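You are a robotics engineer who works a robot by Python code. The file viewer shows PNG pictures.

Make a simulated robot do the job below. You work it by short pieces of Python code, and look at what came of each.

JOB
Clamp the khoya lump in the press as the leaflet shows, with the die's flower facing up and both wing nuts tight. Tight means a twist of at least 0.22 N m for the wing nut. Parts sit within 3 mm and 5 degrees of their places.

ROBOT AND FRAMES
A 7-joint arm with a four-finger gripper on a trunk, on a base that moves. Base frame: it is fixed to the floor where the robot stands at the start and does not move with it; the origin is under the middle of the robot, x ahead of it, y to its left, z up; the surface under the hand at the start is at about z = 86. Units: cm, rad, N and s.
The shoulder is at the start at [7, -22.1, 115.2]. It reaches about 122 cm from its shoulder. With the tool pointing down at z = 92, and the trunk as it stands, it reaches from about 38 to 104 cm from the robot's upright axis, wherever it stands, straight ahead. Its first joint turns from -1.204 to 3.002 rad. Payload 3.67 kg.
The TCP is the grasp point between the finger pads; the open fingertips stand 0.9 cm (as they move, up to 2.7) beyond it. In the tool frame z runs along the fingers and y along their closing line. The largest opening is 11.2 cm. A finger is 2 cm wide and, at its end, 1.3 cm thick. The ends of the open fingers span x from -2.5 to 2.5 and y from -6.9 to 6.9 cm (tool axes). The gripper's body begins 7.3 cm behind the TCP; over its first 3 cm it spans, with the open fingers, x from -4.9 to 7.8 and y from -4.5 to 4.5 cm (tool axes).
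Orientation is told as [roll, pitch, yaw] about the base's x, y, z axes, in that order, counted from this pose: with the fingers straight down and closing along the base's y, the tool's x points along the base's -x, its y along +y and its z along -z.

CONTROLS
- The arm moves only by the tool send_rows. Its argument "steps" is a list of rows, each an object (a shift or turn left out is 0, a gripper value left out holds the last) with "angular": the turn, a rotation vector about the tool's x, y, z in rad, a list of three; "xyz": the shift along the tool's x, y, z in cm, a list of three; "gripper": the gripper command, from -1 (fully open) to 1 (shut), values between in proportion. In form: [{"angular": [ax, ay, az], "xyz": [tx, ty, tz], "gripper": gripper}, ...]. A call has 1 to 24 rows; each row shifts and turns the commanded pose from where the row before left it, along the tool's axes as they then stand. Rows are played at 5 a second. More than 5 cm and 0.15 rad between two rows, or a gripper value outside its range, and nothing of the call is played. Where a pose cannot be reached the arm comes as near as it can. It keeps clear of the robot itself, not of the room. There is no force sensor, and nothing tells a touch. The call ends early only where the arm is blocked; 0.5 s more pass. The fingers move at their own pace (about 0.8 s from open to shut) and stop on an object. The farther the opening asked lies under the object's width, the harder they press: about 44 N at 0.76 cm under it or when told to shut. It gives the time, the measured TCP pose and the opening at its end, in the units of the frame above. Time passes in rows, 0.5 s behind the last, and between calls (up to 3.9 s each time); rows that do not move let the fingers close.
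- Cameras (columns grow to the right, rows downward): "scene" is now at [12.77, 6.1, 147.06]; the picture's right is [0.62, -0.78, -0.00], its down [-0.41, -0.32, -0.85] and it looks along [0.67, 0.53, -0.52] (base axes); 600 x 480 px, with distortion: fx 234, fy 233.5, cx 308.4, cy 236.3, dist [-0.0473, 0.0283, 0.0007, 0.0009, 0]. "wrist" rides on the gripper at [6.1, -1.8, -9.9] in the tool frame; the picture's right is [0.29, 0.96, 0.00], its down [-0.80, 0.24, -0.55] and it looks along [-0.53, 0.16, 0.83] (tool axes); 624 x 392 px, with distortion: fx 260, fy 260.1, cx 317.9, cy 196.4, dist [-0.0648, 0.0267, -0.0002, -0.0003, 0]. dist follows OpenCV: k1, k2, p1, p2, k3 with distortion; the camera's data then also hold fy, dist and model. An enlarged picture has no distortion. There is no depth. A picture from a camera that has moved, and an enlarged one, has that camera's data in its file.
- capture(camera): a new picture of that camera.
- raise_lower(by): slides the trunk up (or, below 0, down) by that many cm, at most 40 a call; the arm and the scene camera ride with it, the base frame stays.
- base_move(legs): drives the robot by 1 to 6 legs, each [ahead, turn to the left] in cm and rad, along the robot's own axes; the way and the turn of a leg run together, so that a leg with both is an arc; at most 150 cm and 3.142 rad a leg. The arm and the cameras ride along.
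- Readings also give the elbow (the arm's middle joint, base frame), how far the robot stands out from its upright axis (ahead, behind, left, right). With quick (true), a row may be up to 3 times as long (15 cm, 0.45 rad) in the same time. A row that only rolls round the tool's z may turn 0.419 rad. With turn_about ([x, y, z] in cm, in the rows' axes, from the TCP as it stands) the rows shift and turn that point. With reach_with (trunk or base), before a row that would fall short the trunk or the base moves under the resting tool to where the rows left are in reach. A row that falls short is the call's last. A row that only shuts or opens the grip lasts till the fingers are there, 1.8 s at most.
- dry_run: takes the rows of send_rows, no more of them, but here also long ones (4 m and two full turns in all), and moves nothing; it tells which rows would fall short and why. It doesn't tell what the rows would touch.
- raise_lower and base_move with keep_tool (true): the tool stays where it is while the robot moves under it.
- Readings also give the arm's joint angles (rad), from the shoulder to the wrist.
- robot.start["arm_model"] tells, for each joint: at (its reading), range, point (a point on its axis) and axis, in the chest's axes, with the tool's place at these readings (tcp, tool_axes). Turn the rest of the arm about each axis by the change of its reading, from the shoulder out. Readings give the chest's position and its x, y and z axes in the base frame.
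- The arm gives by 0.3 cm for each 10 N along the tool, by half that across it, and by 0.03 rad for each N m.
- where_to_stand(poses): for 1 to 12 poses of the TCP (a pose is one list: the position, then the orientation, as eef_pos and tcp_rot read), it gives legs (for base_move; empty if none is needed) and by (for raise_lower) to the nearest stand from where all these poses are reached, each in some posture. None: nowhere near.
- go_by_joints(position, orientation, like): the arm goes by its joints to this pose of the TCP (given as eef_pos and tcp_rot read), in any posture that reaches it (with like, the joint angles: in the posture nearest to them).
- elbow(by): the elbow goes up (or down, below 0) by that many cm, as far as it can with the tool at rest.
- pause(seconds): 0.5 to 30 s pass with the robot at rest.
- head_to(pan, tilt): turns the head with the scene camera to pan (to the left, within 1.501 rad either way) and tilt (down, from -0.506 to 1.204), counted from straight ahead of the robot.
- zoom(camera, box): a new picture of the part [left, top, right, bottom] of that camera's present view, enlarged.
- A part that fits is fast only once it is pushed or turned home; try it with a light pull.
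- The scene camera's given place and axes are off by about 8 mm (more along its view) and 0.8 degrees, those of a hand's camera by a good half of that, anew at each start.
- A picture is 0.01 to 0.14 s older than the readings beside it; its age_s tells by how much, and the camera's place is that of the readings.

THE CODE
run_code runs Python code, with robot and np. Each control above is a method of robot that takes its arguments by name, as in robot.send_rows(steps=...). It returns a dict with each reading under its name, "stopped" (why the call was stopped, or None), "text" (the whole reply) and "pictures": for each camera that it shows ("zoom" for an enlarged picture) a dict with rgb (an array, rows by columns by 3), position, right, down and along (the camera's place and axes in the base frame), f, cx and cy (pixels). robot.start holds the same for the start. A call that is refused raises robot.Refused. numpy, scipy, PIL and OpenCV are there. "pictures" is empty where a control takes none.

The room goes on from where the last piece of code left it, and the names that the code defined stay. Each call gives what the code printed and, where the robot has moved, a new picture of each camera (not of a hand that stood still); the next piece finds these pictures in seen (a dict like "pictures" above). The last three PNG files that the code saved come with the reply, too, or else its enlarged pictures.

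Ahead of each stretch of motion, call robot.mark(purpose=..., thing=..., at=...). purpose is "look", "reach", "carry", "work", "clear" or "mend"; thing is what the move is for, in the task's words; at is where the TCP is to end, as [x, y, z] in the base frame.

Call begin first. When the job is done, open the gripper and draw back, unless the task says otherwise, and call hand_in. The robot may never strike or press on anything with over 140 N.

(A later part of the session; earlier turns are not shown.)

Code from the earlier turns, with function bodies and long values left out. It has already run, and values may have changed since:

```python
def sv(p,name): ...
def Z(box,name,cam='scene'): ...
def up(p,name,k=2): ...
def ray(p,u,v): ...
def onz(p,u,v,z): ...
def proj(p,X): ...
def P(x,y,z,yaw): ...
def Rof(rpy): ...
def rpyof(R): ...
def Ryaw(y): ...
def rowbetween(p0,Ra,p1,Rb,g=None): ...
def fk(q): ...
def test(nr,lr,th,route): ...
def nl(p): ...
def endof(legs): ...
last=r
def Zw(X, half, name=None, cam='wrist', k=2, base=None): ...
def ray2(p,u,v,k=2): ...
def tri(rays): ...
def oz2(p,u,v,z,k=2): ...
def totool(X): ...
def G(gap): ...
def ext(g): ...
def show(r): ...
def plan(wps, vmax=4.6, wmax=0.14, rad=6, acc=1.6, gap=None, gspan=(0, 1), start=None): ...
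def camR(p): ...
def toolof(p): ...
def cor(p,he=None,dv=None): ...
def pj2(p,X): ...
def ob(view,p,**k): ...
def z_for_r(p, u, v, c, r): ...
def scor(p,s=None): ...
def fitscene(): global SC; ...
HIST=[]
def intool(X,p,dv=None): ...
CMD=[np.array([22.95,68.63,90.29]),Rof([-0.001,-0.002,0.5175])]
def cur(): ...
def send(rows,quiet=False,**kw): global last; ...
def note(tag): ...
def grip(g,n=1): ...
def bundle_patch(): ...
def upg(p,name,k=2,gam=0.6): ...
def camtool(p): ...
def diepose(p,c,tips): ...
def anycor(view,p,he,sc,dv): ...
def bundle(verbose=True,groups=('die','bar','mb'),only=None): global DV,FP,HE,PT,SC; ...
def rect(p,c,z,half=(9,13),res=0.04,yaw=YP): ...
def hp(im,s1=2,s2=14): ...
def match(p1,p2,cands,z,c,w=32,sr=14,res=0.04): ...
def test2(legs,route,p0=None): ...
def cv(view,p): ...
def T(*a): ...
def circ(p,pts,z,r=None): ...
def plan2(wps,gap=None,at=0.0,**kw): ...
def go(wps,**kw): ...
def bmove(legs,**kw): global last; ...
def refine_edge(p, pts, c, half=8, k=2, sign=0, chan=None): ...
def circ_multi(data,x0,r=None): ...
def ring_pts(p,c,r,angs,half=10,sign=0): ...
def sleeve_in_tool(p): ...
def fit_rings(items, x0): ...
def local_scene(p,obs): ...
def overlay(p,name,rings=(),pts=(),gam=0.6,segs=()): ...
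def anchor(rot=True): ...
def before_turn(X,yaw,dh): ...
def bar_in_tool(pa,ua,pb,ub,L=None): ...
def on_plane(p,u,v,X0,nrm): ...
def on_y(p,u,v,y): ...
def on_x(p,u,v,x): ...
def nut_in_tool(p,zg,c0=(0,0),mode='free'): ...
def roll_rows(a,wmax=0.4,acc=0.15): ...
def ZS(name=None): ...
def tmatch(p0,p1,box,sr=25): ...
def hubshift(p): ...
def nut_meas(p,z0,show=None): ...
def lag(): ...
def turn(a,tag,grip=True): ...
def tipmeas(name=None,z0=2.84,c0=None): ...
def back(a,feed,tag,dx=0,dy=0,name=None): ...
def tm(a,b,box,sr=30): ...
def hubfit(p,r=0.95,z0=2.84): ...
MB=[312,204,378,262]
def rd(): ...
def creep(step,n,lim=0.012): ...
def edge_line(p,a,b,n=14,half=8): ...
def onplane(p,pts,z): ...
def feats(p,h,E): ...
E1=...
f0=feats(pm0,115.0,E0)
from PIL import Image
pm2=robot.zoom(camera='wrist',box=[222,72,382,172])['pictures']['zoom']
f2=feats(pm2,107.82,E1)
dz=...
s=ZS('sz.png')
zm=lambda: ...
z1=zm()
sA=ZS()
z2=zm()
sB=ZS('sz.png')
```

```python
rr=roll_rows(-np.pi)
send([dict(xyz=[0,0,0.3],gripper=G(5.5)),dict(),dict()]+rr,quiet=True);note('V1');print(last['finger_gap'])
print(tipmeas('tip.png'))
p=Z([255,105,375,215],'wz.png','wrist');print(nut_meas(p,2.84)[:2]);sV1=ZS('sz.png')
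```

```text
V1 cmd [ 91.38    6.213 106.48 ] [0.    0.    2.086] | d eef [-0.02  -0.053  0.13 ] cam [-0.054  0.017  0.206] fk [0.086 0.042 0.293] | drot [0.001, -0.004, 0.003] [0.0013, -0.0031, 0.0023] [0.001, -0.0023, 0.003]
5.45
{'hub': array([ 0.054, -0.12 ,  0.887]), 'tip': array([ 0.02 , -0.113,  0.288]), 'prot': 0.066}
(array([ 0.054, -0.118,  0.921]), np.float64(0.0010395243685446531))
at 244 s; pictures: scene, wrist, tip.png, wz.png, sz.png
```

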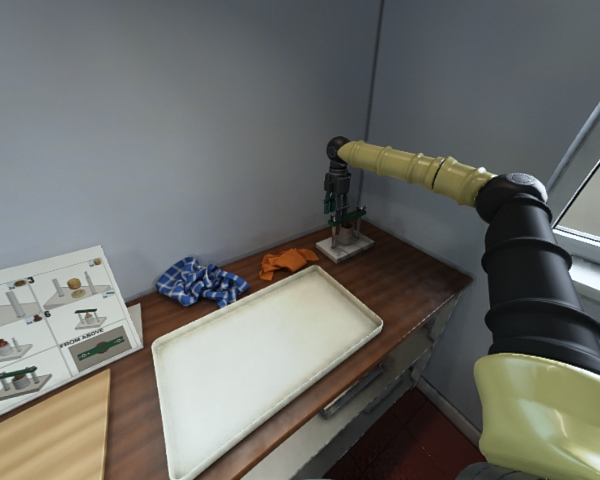

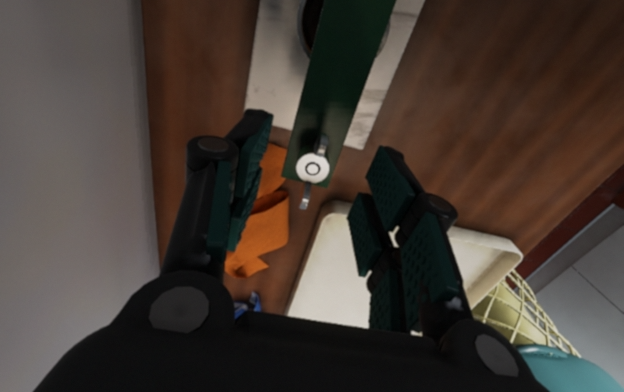

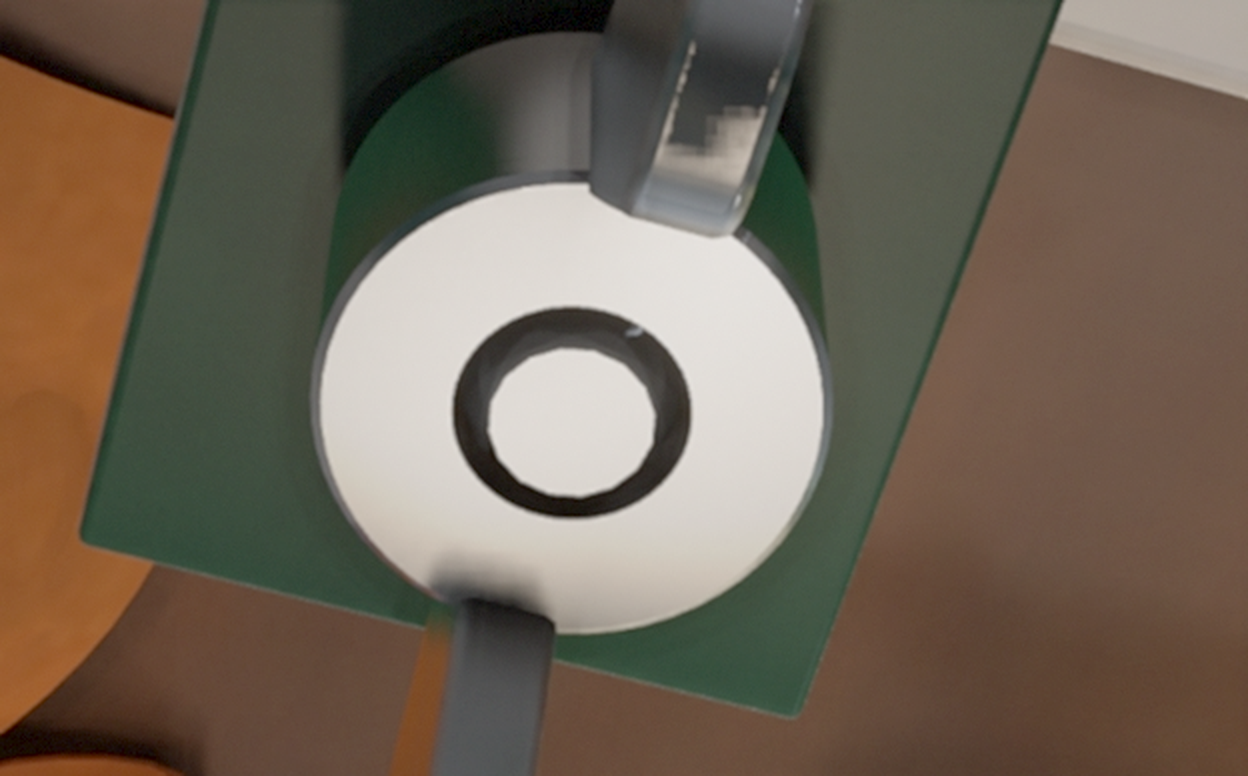

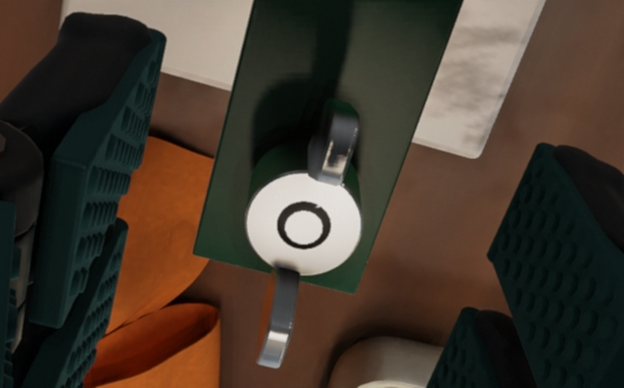

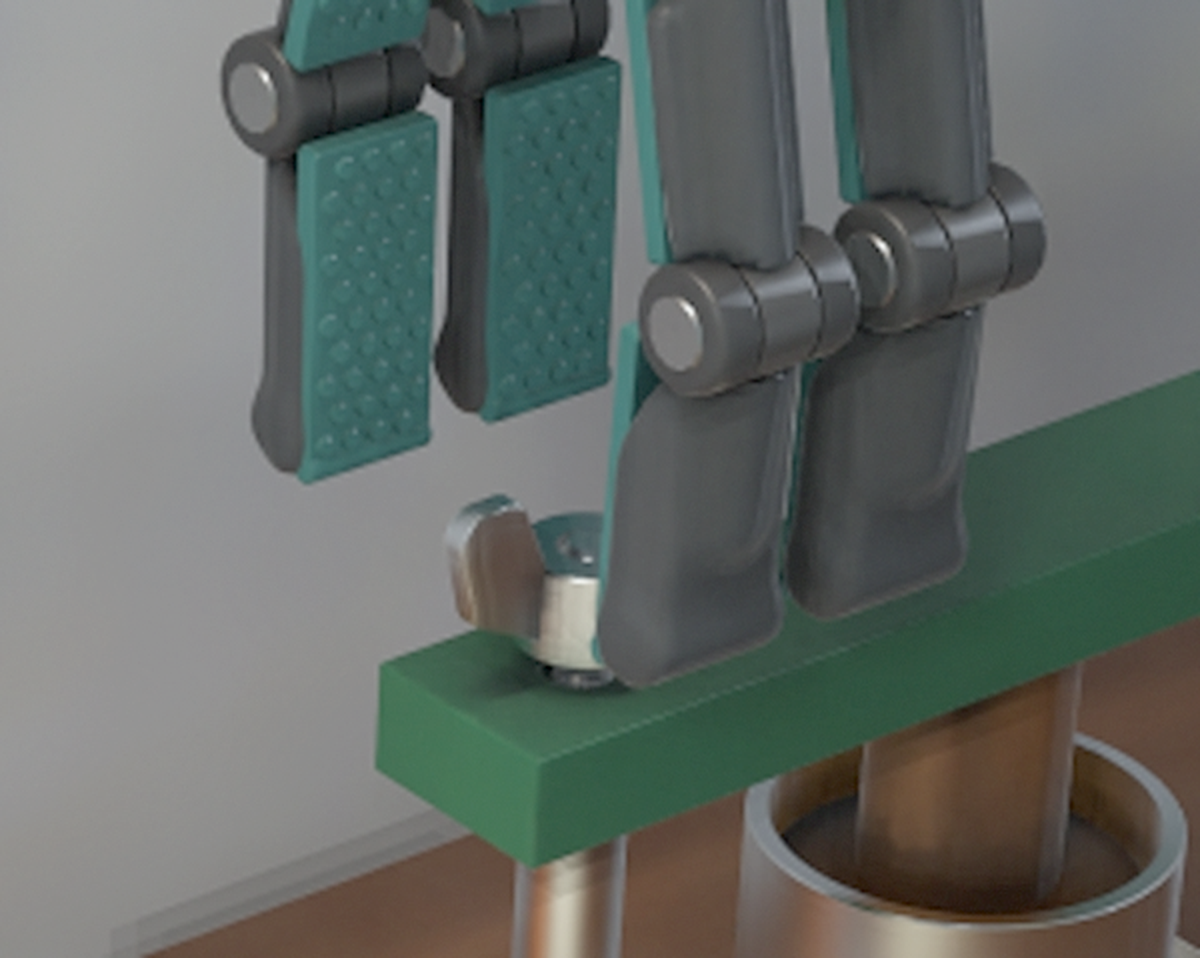

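```python
rows=[dict(xyz=[0.0,-0.07,0.12],gripper=G(2.0)),dict(gripper=1)]+roll_rows(np.pi)
send(rows,quiet=True);note('U2');print('  gap',last['finger_gap'],'lag',round(lag(),4))
m=back(np.pi,0.07,'V2')
for i in (3,4,5,6):
    if lag()>0.012 or last['stopped'] or np.hypot(*m['hub'][:2])>0.25 or m['prot']>0.36: break
    w=turn(np.pi,'U%d'%i)
    if lag()>0.012 or last['stopped']: break
    feed=0.07+np.clip((0.901-m['hub'][2])*14*0.5,-0.04,0.06)
    m=back(np.pi,float(feed),'V%d'%i,dx=float(np.clip(0.4*(m['hub'][0]-0.03),-.05,.05)),dy=float(np.clip(0.4*(m['hub'][1]+0.02),-.05,.05)),name='tip.png')
sV=ZS('s2.png')
```

```text
U2 cmd [ 91.441   6.247 106.36 ] [ 0.     0.    -1.056] | d eef [ 0.049  0.073 -0.08 ] cam [-0.039 -0.003  0.262] fk [-0.098  0.061 -0.013] | drot [0.001, -0.003, -0.0014] [0.0008, -0.0042, -0.0007] [-0.0005, -0.0019, -0.0031]
  gap 0.41 lag -0.0017
V2 cmd [ 91.441   6.247 106.29 ] [0.    0.    2.086] | d eef [ 0.139 -0.057  0.06 ] cam [ 0.007 -0.029  0.104] fk [0.01  0.047 0.041] | drot [0.003, -0.002, 0.003] [0.0036, -0.0021, 0.0029] [0.0026, -0.0006, 0.0041]
   {'hub': array([-0.067, -0.01 ,  0.903]), 'tip': array([-0.135,  0.008,  0.294]), 'prot': 0.131} lag 0.0033
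U3 cmd [ 91.441   6.247 106.29 ] [ 0.     0.    -1.056] | d eef [ 0.039  0.043 -0.   ] cam [-0.08   0.056  0.083] fk [-0.012  0.138  0.109] | drot [0.001, 0.001, -0.0014] [0.001, -0.0027, -0.0018] [0.0013, -0.0012, -0.0002]
  gap 0.41 lag -0.0011 stopped None
V3 cmd [ 91.423   6.282 106.234] [0.    0.    2.086] | d eef [0.097 0.028 0.066] cam [0.031 0.084 0.13 ] fk [ 0.063 -0.032  0.185] | drot [0.0, -0.001, 0.003] [0.0009, -0.0045, 0.0042] [0.0021, -0.0024, 0.0026]
   {'hub': array([0.016, 0.029, 0.902]), 'tip': array([-0.083,  0.057,  0.295]), 'prot': 0.194} lag 0.0032
U4 cmd [ 91.423   6.282 106.234] [ 0.     0.    -1.056] | d eef [-0.083 -0.012  0.056] cam [-0.158  0.005  0.021] fk [ 0.028 -0.122  0.081] | drot [-0.001, 0.001, -0.0034] [0.0, 0.0016, -0.0058] [-0.0016, 0.0009, -0.0038]
  gap 0.41 lag -0.0043 stopped None
V4 cmd [ 91.403   6.28  106.171] [0.    0.    2.086] | d eef [-0.113  0.01   0.099] cam [-0.123 -0.145 -0.014] fk [ 0.    -0.084  0.169] | drot [0.003, -0.002, 0.003] [0.0017, -0.0031, 0.0029] [0.0026, -0.003, 0.0036]
   {'hub': array([-0.003, -0.045,  0.902]), 'tip2': array([-0.142, -0.006,  0.305]), 'prot': 0.27} lag 0.0032
U5 cmd [ 91.403   6.28  106.171] [ 0.     0.    -1.056] | d eef [-0.063 -0.01   0.089] cam [ 0.01  -0.087 -0.007] fk [-0.127  0.007 -0.013] | drot [0.0, -0.002, -0.0014] [0.0003, -0.003, -0.0027] [-0.0003, -0.0037, -0.0003]
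  gap 0.41 lag -0.0015 stopped None
V5 cmd [ 91.408   6.296 106.108] [0.    0.    2.086] | d eef [0.052 0.024 0.072] cam [ 0.158 -0.022  0.149] fk [0.032 0.178 0.107] | drot [0.003, -0.003, 0.003] [0.003, -0.0045, 0.0021] [0.0027, -0.003, 0.0037]
   {'hub': array([0.043, 0.052, 0.898]), 'tip2': array([-0.801,  0.304,  0.305]), 'prot': 1.665} lag 0.0029
at 268 s; pictures: scene, wrist, tip.png, s2.png
```

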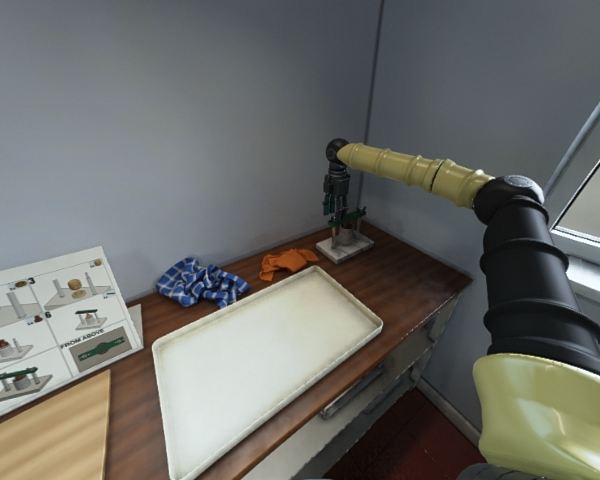

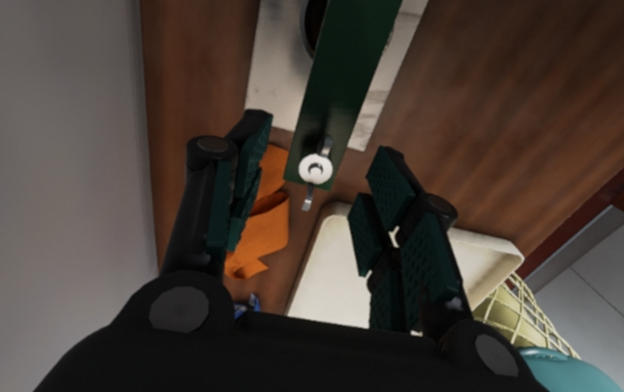

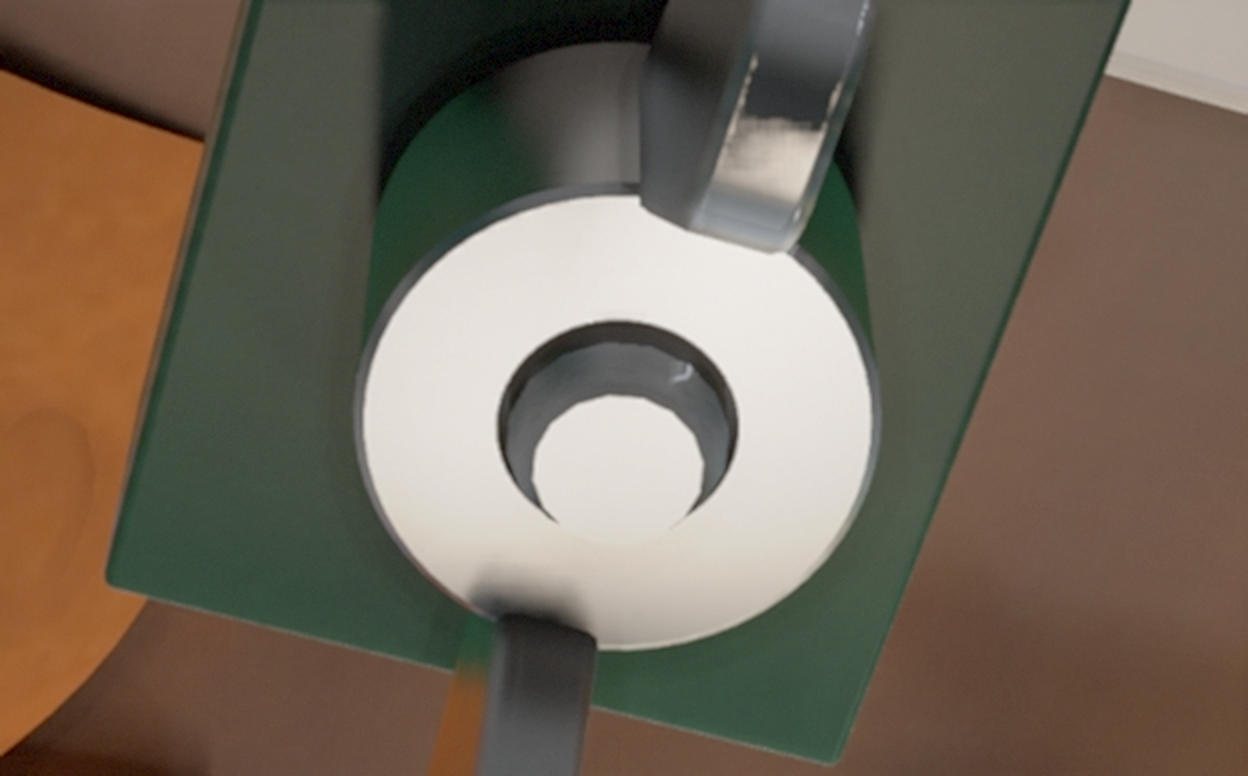

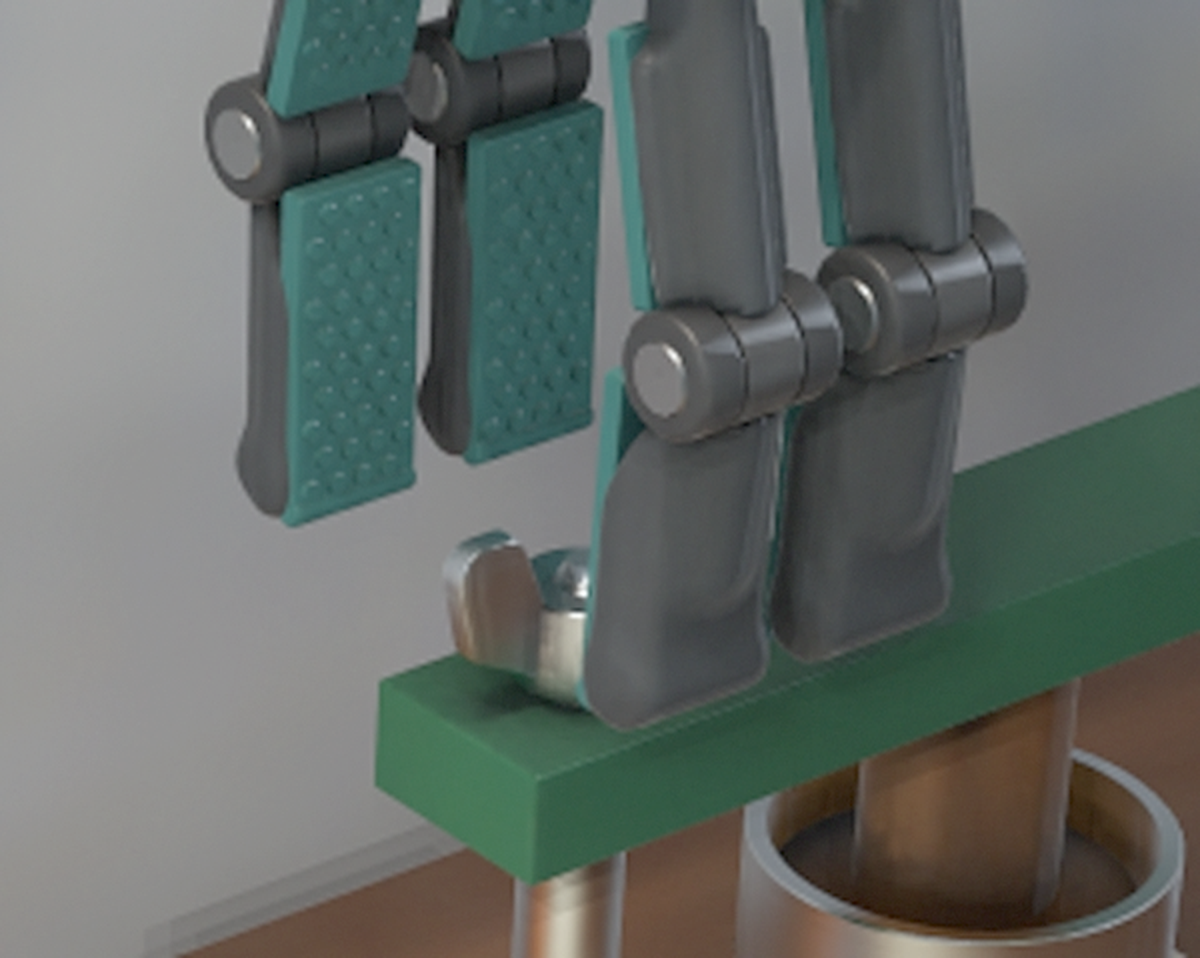

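```python
for i in (6,7):
    w=turn(np.pi,'U%d'%i)
    if lag()>0.008 or last['stopped']: break
    rr=roll_rows(-np.pi);rr[-1]['xyz']=[0,0.01,0.075]
    send([dict(gripper=G(5.5))]+rr,quiet=True);note('V%d'%i)
    p=robot.zoom(camera='wrist',box=[255,105,375,215])['pictures']['zoom'];mm=nut_meas(p,2.84);print('  ',mm[:2],round(lag(),4))
    if np.hypot(*mm[0][:2])>0.25: break
p2=robot.zoom(camera='wrist',box=[296,142,336,192])['pictures']['zoom'];upg(p2,'tip.png')
sV=ZS('s2.png')
```

```text
U6 cmd [ 91.408   6.296 106.108] [ 0.     0.    -1.056] | d eef [ 0.082 -0.066 -0.018] cam [-0.099 -0.152  0.122] fk [ 0.151 -0.095  0.047] | drot [0.001, -0.002, -0.0004] [0.0017, -0.0037, -0.0027] [0.0037, -0.0024, -0.0021]
  gap 0.4 lag -0.0018 stopped None
V6 cmd [ 91.398   6.292 106.033] [0.    0.    2.086] | d eef [ 0.072 -0.002  0.017] cam [0.176 0.066 0.069] fk [ 0.218 -0.02   0.035] | drot [-0.001, 0.001, 0.003] [-0.0008, -0.0015, 0.0019] [-0.0016, -0.0013, 0.0024]
   (array([-0.007,  0.058,  0.925]), np.float64(0.0014763696810203841)) 0.0024
U7 cmd [ 91.398   6.292 106.033] [ 0.     0.    -1.056] | d eef [ 0.062 -0.022  0.077] cam [ 0.038 -0.111 -0.018] fk [ 0.148 -0.125  0.074] | drot [-0.001, -0.002, -0.0034] [0.0013, -0.0046, -0.0035] [0.0005, -0.0028, -0.0054]
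  gap 0.42 lag -0.0041 stopped None
V7 cmd [ 91.389   6.289 105.958] [0.    0.    2.086] | d eef [0.061 0.061 0.012] cam [ 0.02   0.001 -0.071] fk [-0.045  0.008 -0.017] | drot [0.003, -0.003, 0.003] [0.0026, -0.0062, 0.0023] [0.0037, -0.0039, 0.0049]
   (array([-0.042,  0.048,  0.929]), np.float64(0.002205446696143254)) 0.0034
at 280 s; pictures: scene, wrist, tip.png, s2.png
```

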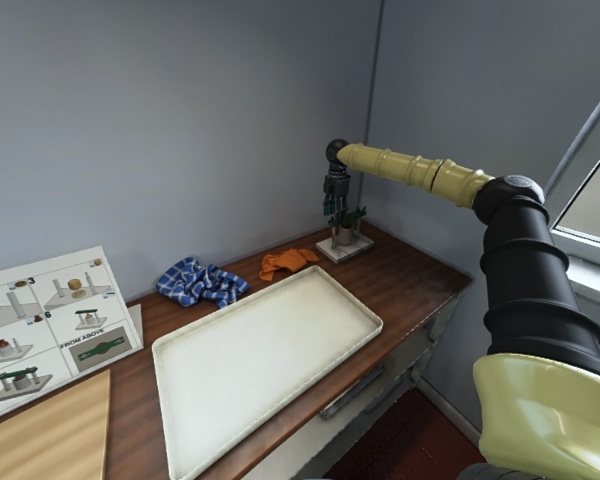

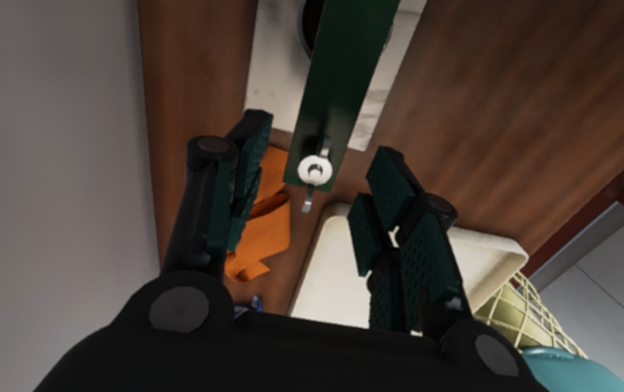

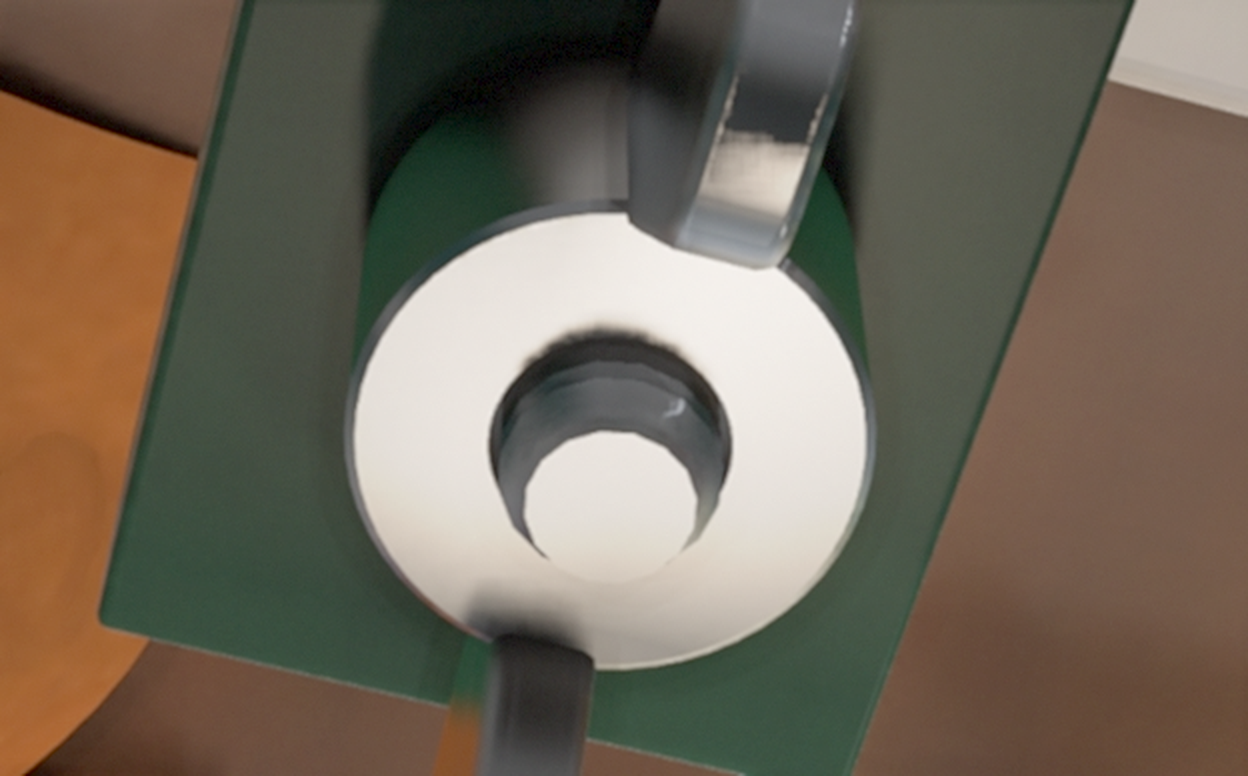

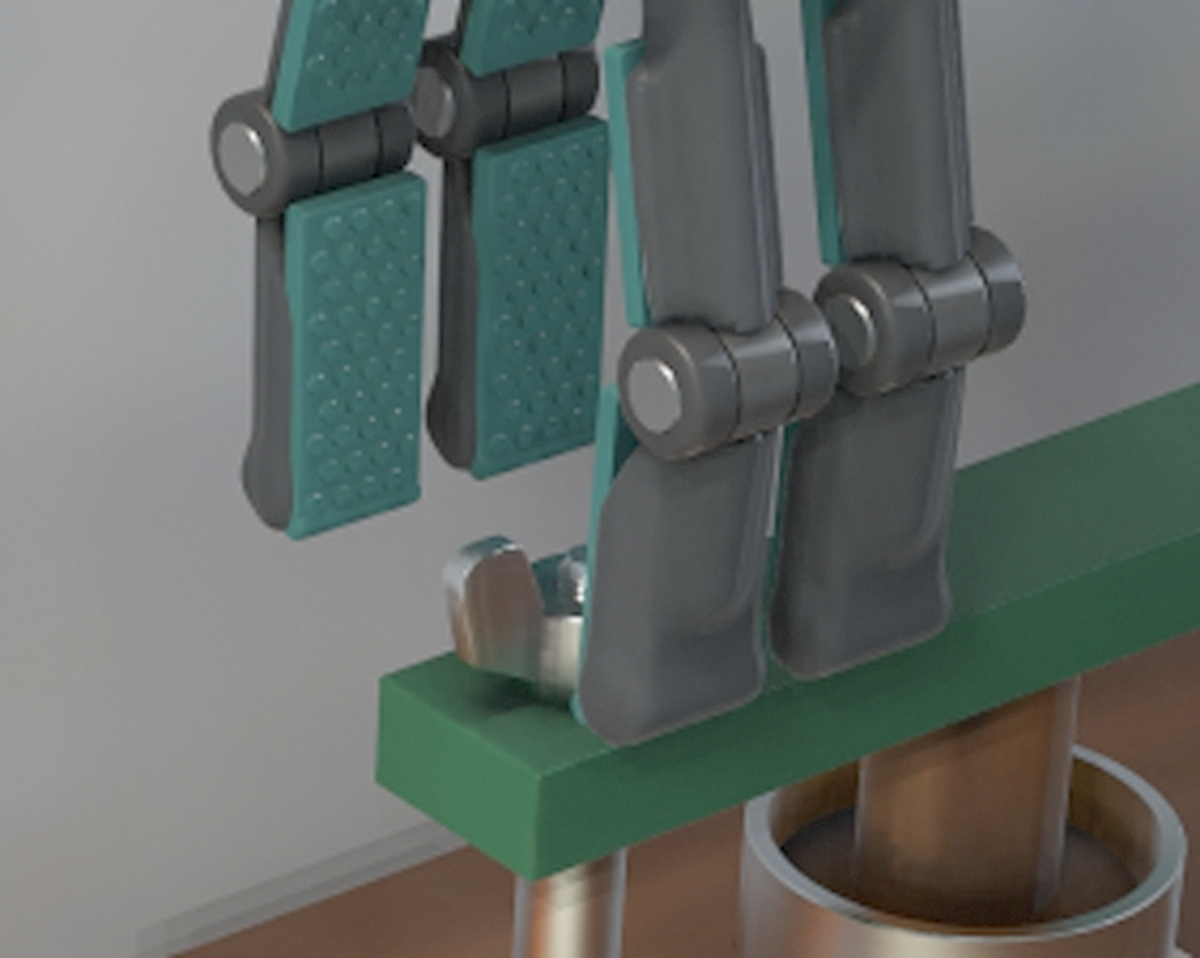

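```python
m0=robot.zoom(camera='scene',box=MB)['pictures']['zoom']
w=turn(2.75,'U8')
if lag()<0.007: print(creep(0.2,6,lim=0.008))
w=note('D8');print(lag())
m1=robot.zoom(camera='scene',box=MB)['pictures']['zoom'];upg(m1,'m1.png')
for b in ([100,630,200,740],[1000,600,1100,720],[290,300,420,400],[860,130,960,210]): print(tmatch(m0,m1,b))
```

```text
U8 cmd [ 91.389   6.289 105.958] [ 0.     0.    -0.664] | d eef [0.021 0.051 0.022] cam [-0.116 -0.091  0.068] fk [-0.072 -0.057 -0.003] | drot [-0.002, 0.001, -0.001] [-0.0027, -0.0027, -0.0008] [-0.0021, -0.0003, 0.0014]
  gap 0.4 lag -0.0001 stopped None
yaw -0.864 lag 0.0 gap 0.4 q7 1.576 None
yaw -1.064 lag 0.0067 gap 0.4 q7 1.768 None
yaw -1.264 lag 0.0012 gap 0.4 q7 1.972 None
yaw -1.464 lag 0.0129 gap 0.44 q7 2.161 None
True
D8 cmd [ 91.389   6.289 105.958] [ 0.     0.    -1.464] | d eef [0.021 0.061 0.012] cam [ 0.071 -0.006 -0.004] fk [0.153 0.051 0.129] | drot [-0.001, -0.002, 0.013] [-0.0012, -0.0018, 0.0114] [0.0003, -0.0026, 0.0127]
0.012377740848415216
(array([-2.997,  0.12 ]), 0.995833694934845)
(array([-2.21 ,  0.091]), 0.9992285966873169)
(array([-3.431,  0.575]), 0.9921031594276428)
(array([-2.66 , -0.358]), 0.9976385235786438)
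at 286 s; pictures: scene, wrist, m1.png
```

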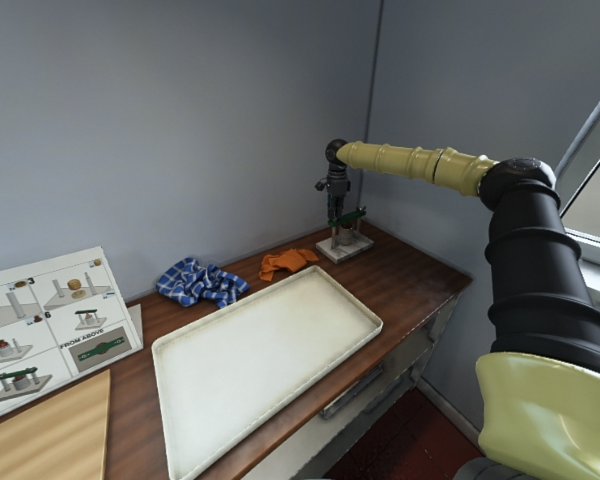

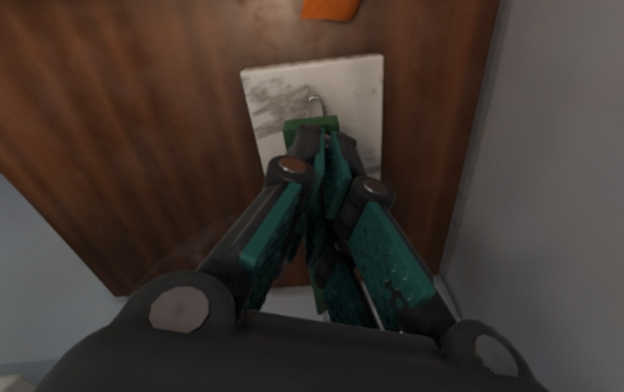

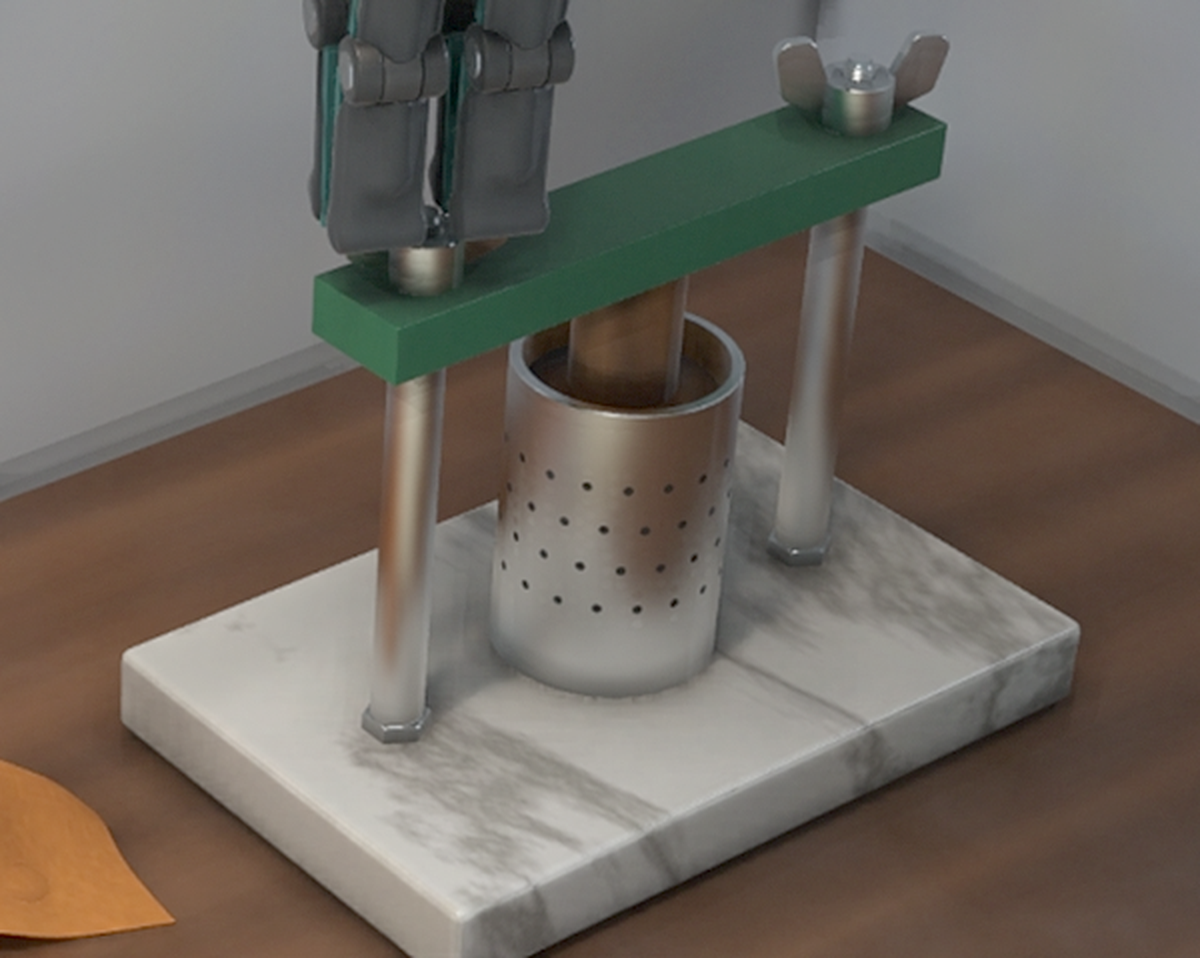

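```python
creep(0.10,1)
w=note('D9');print(lag())
m1=robot.zoom(camera='scene',box=MB)['pictures']['zoom']
for b in ([100,630,200,740],[1000,600,1100,720],[290,300,420,400],[860,130,960,210]): print(tmatch(m0,m1,b))
p=Z([270,100,390,215],'wz.png','wrist');upg(p,'wz.png')
```

```text
yaw -1.564 lag 0.017 gap 0.44 q7 2.258 None
D9 cmd [ 91.389   6.289 105.958] [ 0.     0.    -1.564] | d eef [0.021 0.081 0.012] cam [ 0.043 -0.057  0.113] fk [0.015 0.172 0.114] | drot [-0.005, -0.006, 0.016] [-0.0044, -0.0056, 0.0162] [-0.0037, -0.0059, 0.018]
0.0167233978194421
(array([0.289, 0.421]), 0.9977969527244568)
(array([1.9  , 2.177]), 0.9991008639335632)
(array([0.221, 0.846]), 0.9918605089187622)
(array([2.183, 1.707]), 0.9984787702560425)
at 287 s; pictures: scene, wrist, wz.png
```

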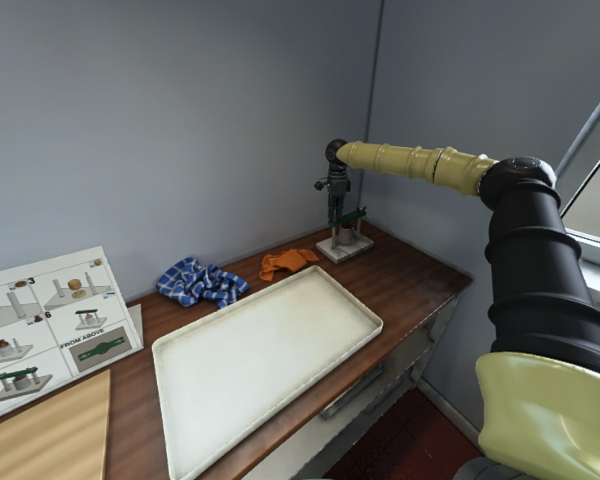

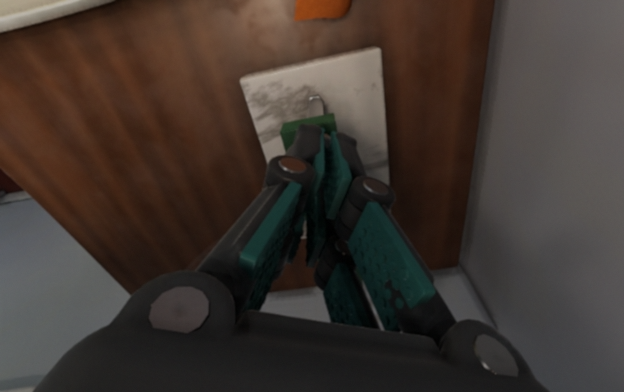

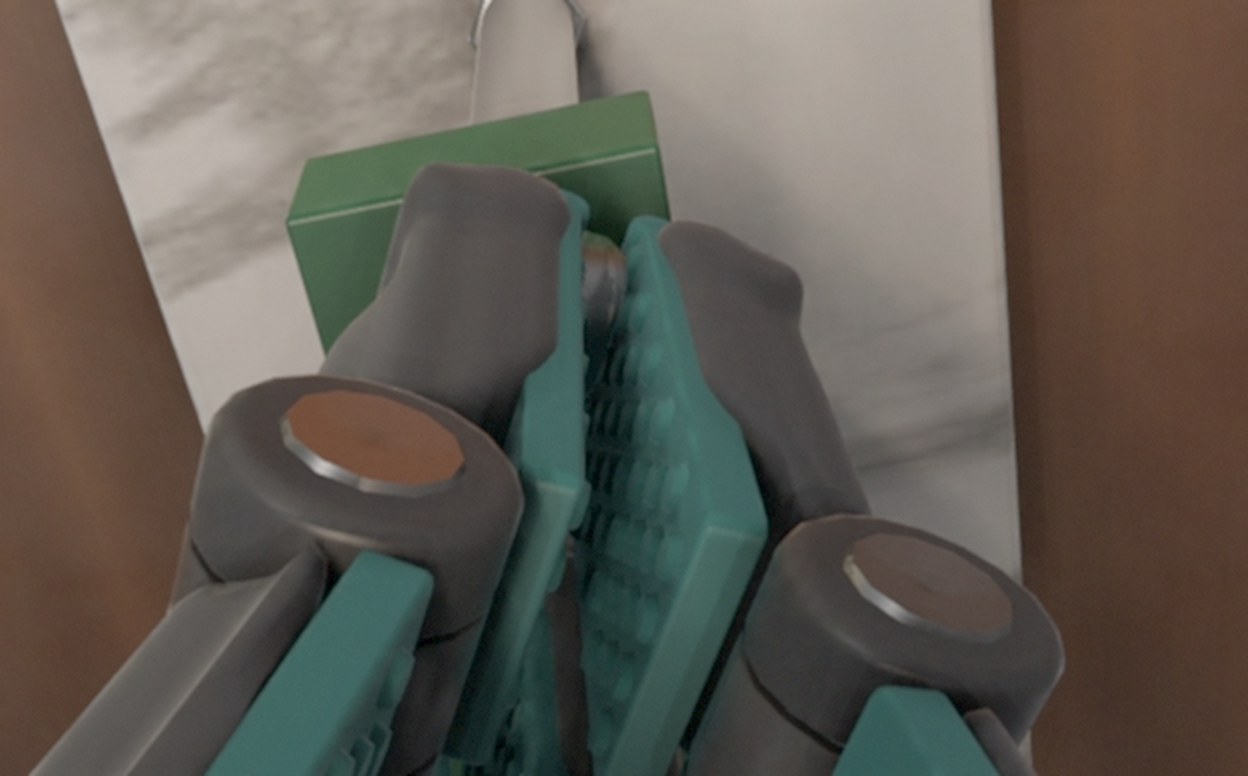

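```python
robot.mark(purpose='clear',thing='second wing nut',at=[76,10,120])
send([dict(gripper=G(5.5))],quiet=True)
pn2=robot.zoom(camera='wrist',box=[255,105,375,215])['pictures']['zoom'];upg(pn2,'n.png');print(rd())
c,e=cur()
go([(c[0],c[1],114,e[2]),(76,10,120,e[2])],rad=4,gap=11.2,at=0.4)
w=note('clear')
m2=robot.zoom(camera='scene',box=[310,198,380,264])['pictures']['zoom'];upg(m2,'m2.png')
m3=robot.zoom(camera='scene',box=[324,200,372,234])['pictures']['zoom'];upg(m3,'m3.png')
```

```text
0.002353213908960705
8 rows
t 290.1 pos [76.11, 10.13, 120.16] rot [0.005, 0.0, -1.56] gap 11.2 q [2.265, 0.96, 1.162, 1.705, -1.175, -1.695, 2.534] elbow [46.61, -27.14, 134.89] trunk [-60.0, 24.0] stopped None
clear cmd [ 76.  10. 120.] [ 0.     0.    -1.564] | d eef [0.11 0.13 0.16] cam [0.007 0.112 0.126] fk [0.111 0.083 0.063] | drot [0.005, 0.0, 0.004] [0.0035, 0.0009, 0.0026] [0.0041, -0.0017, 0.0049]
at 290 s; pictures: scene, wrist, n.png, m2.png, m3.png
```

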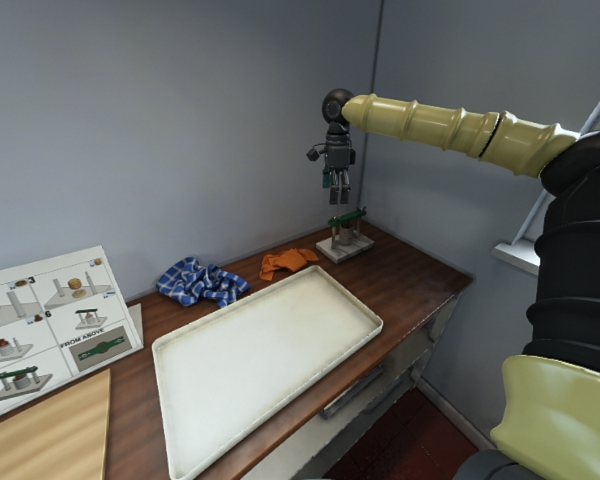

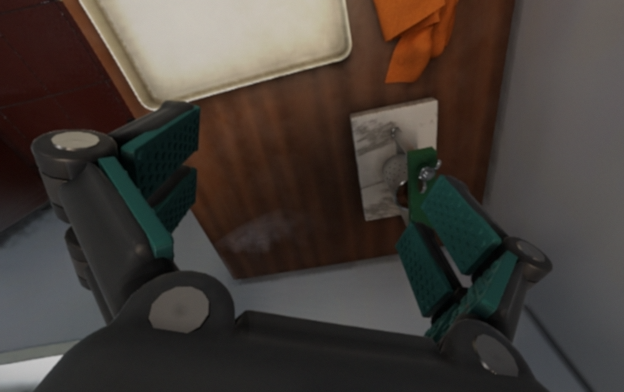

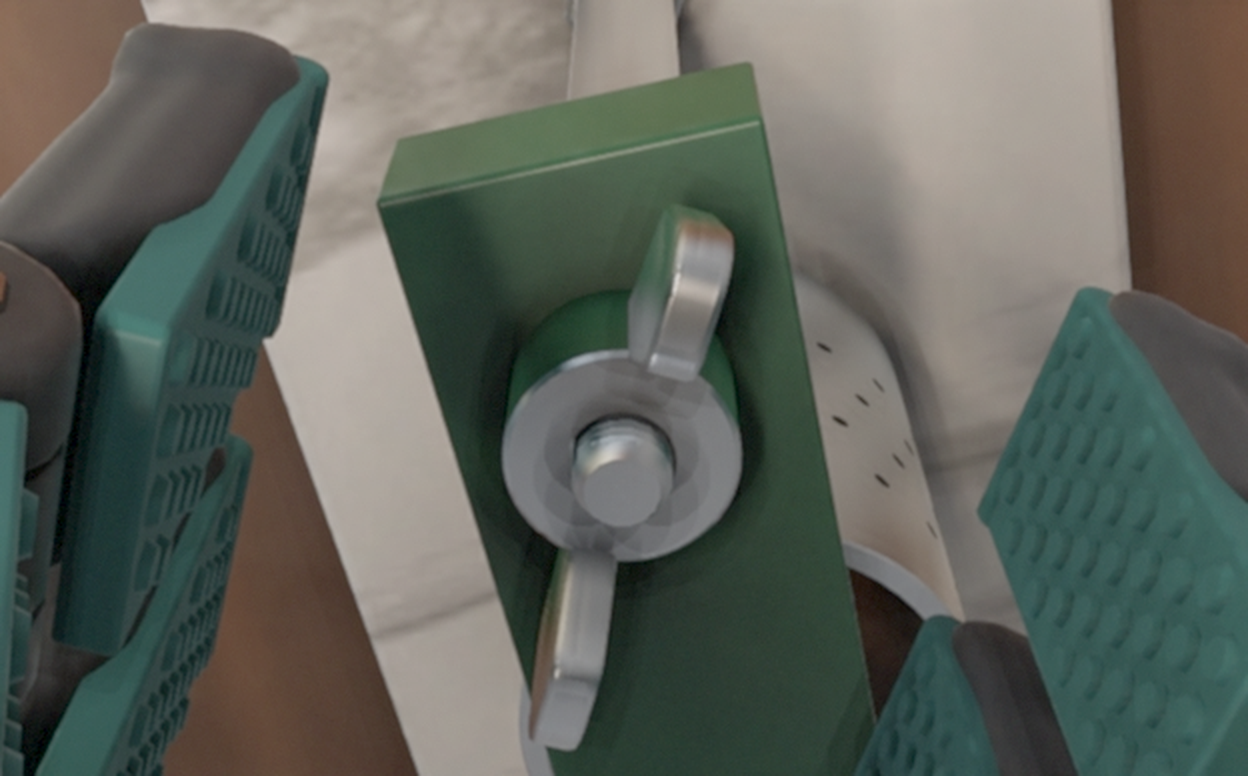

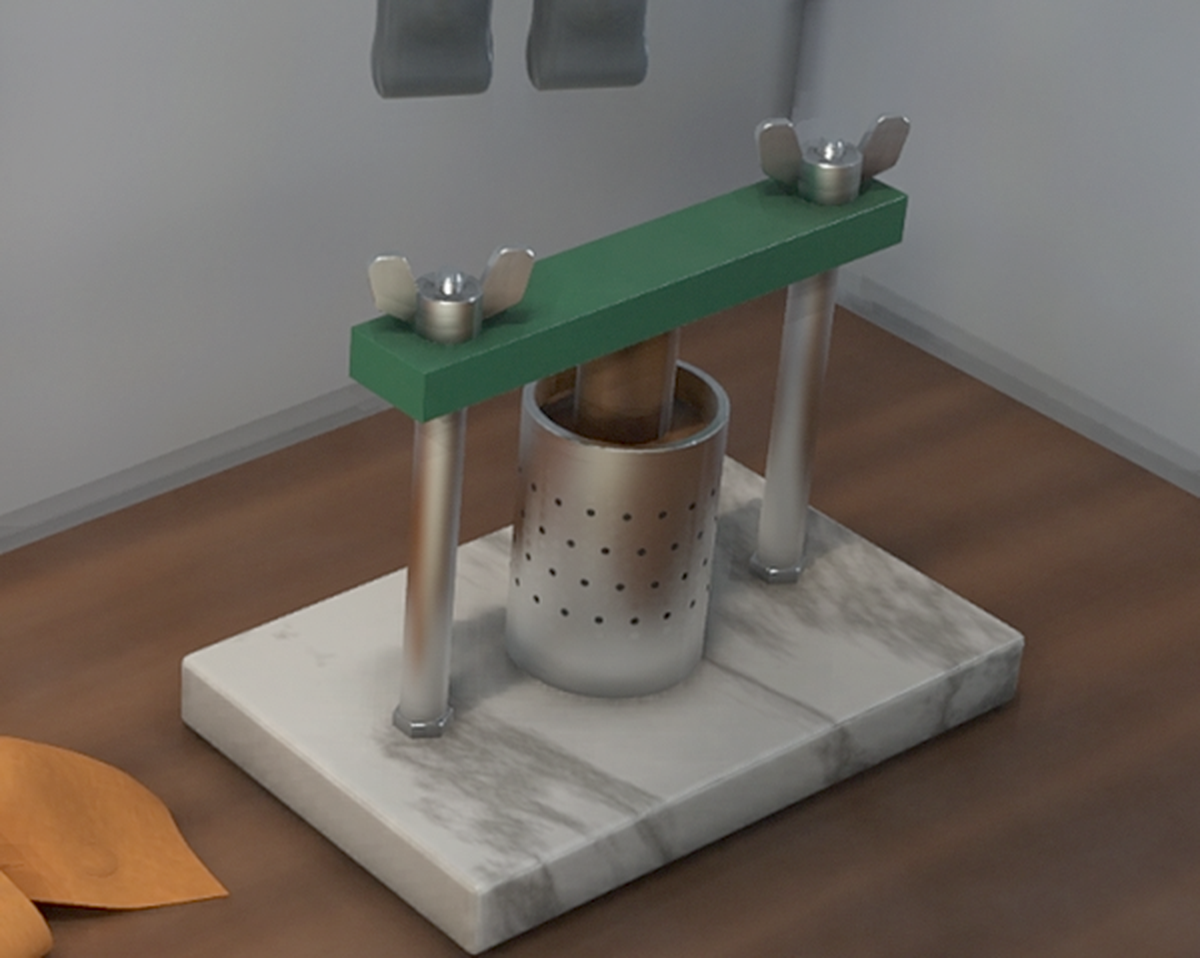

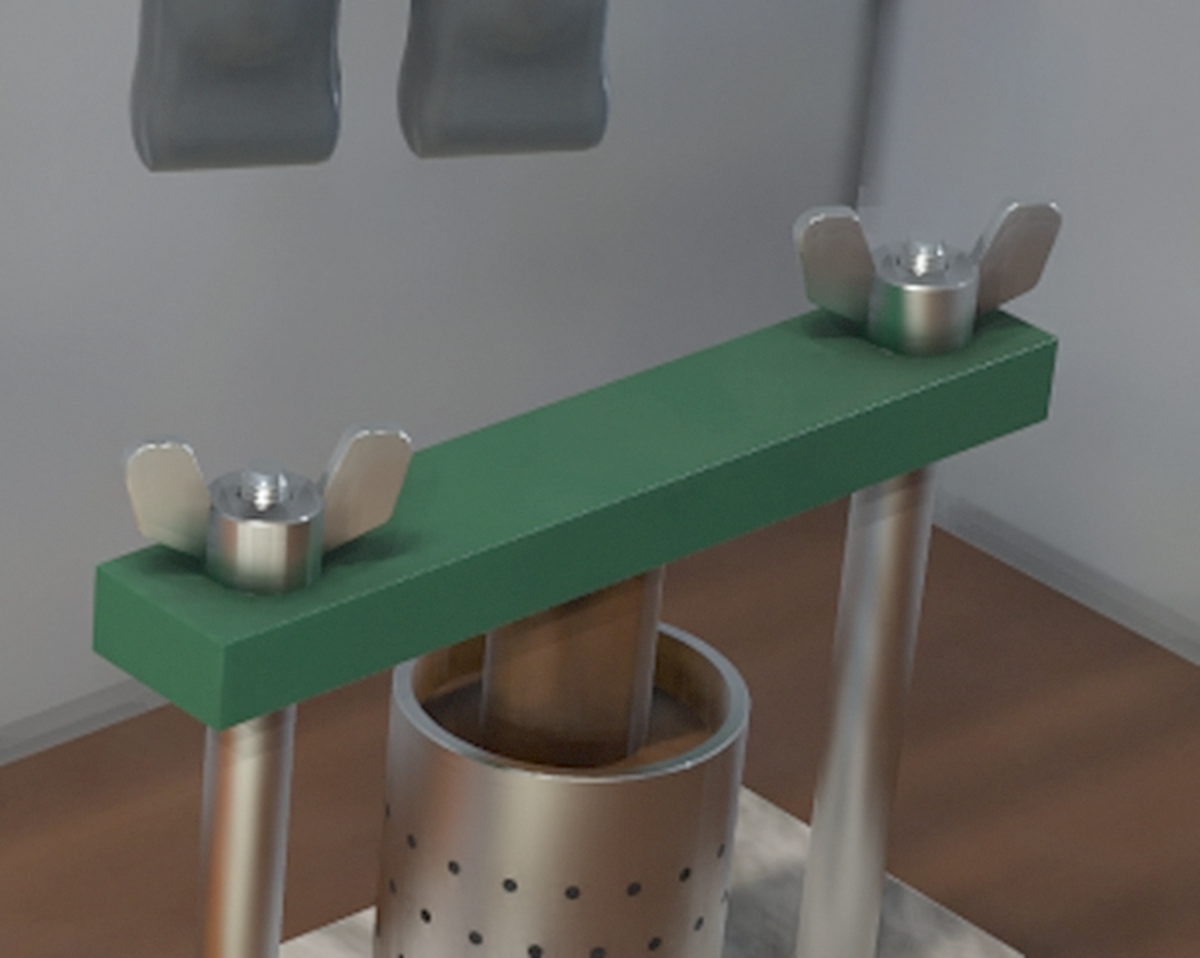

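Request:
hand_in()

```text
Handed in.
```

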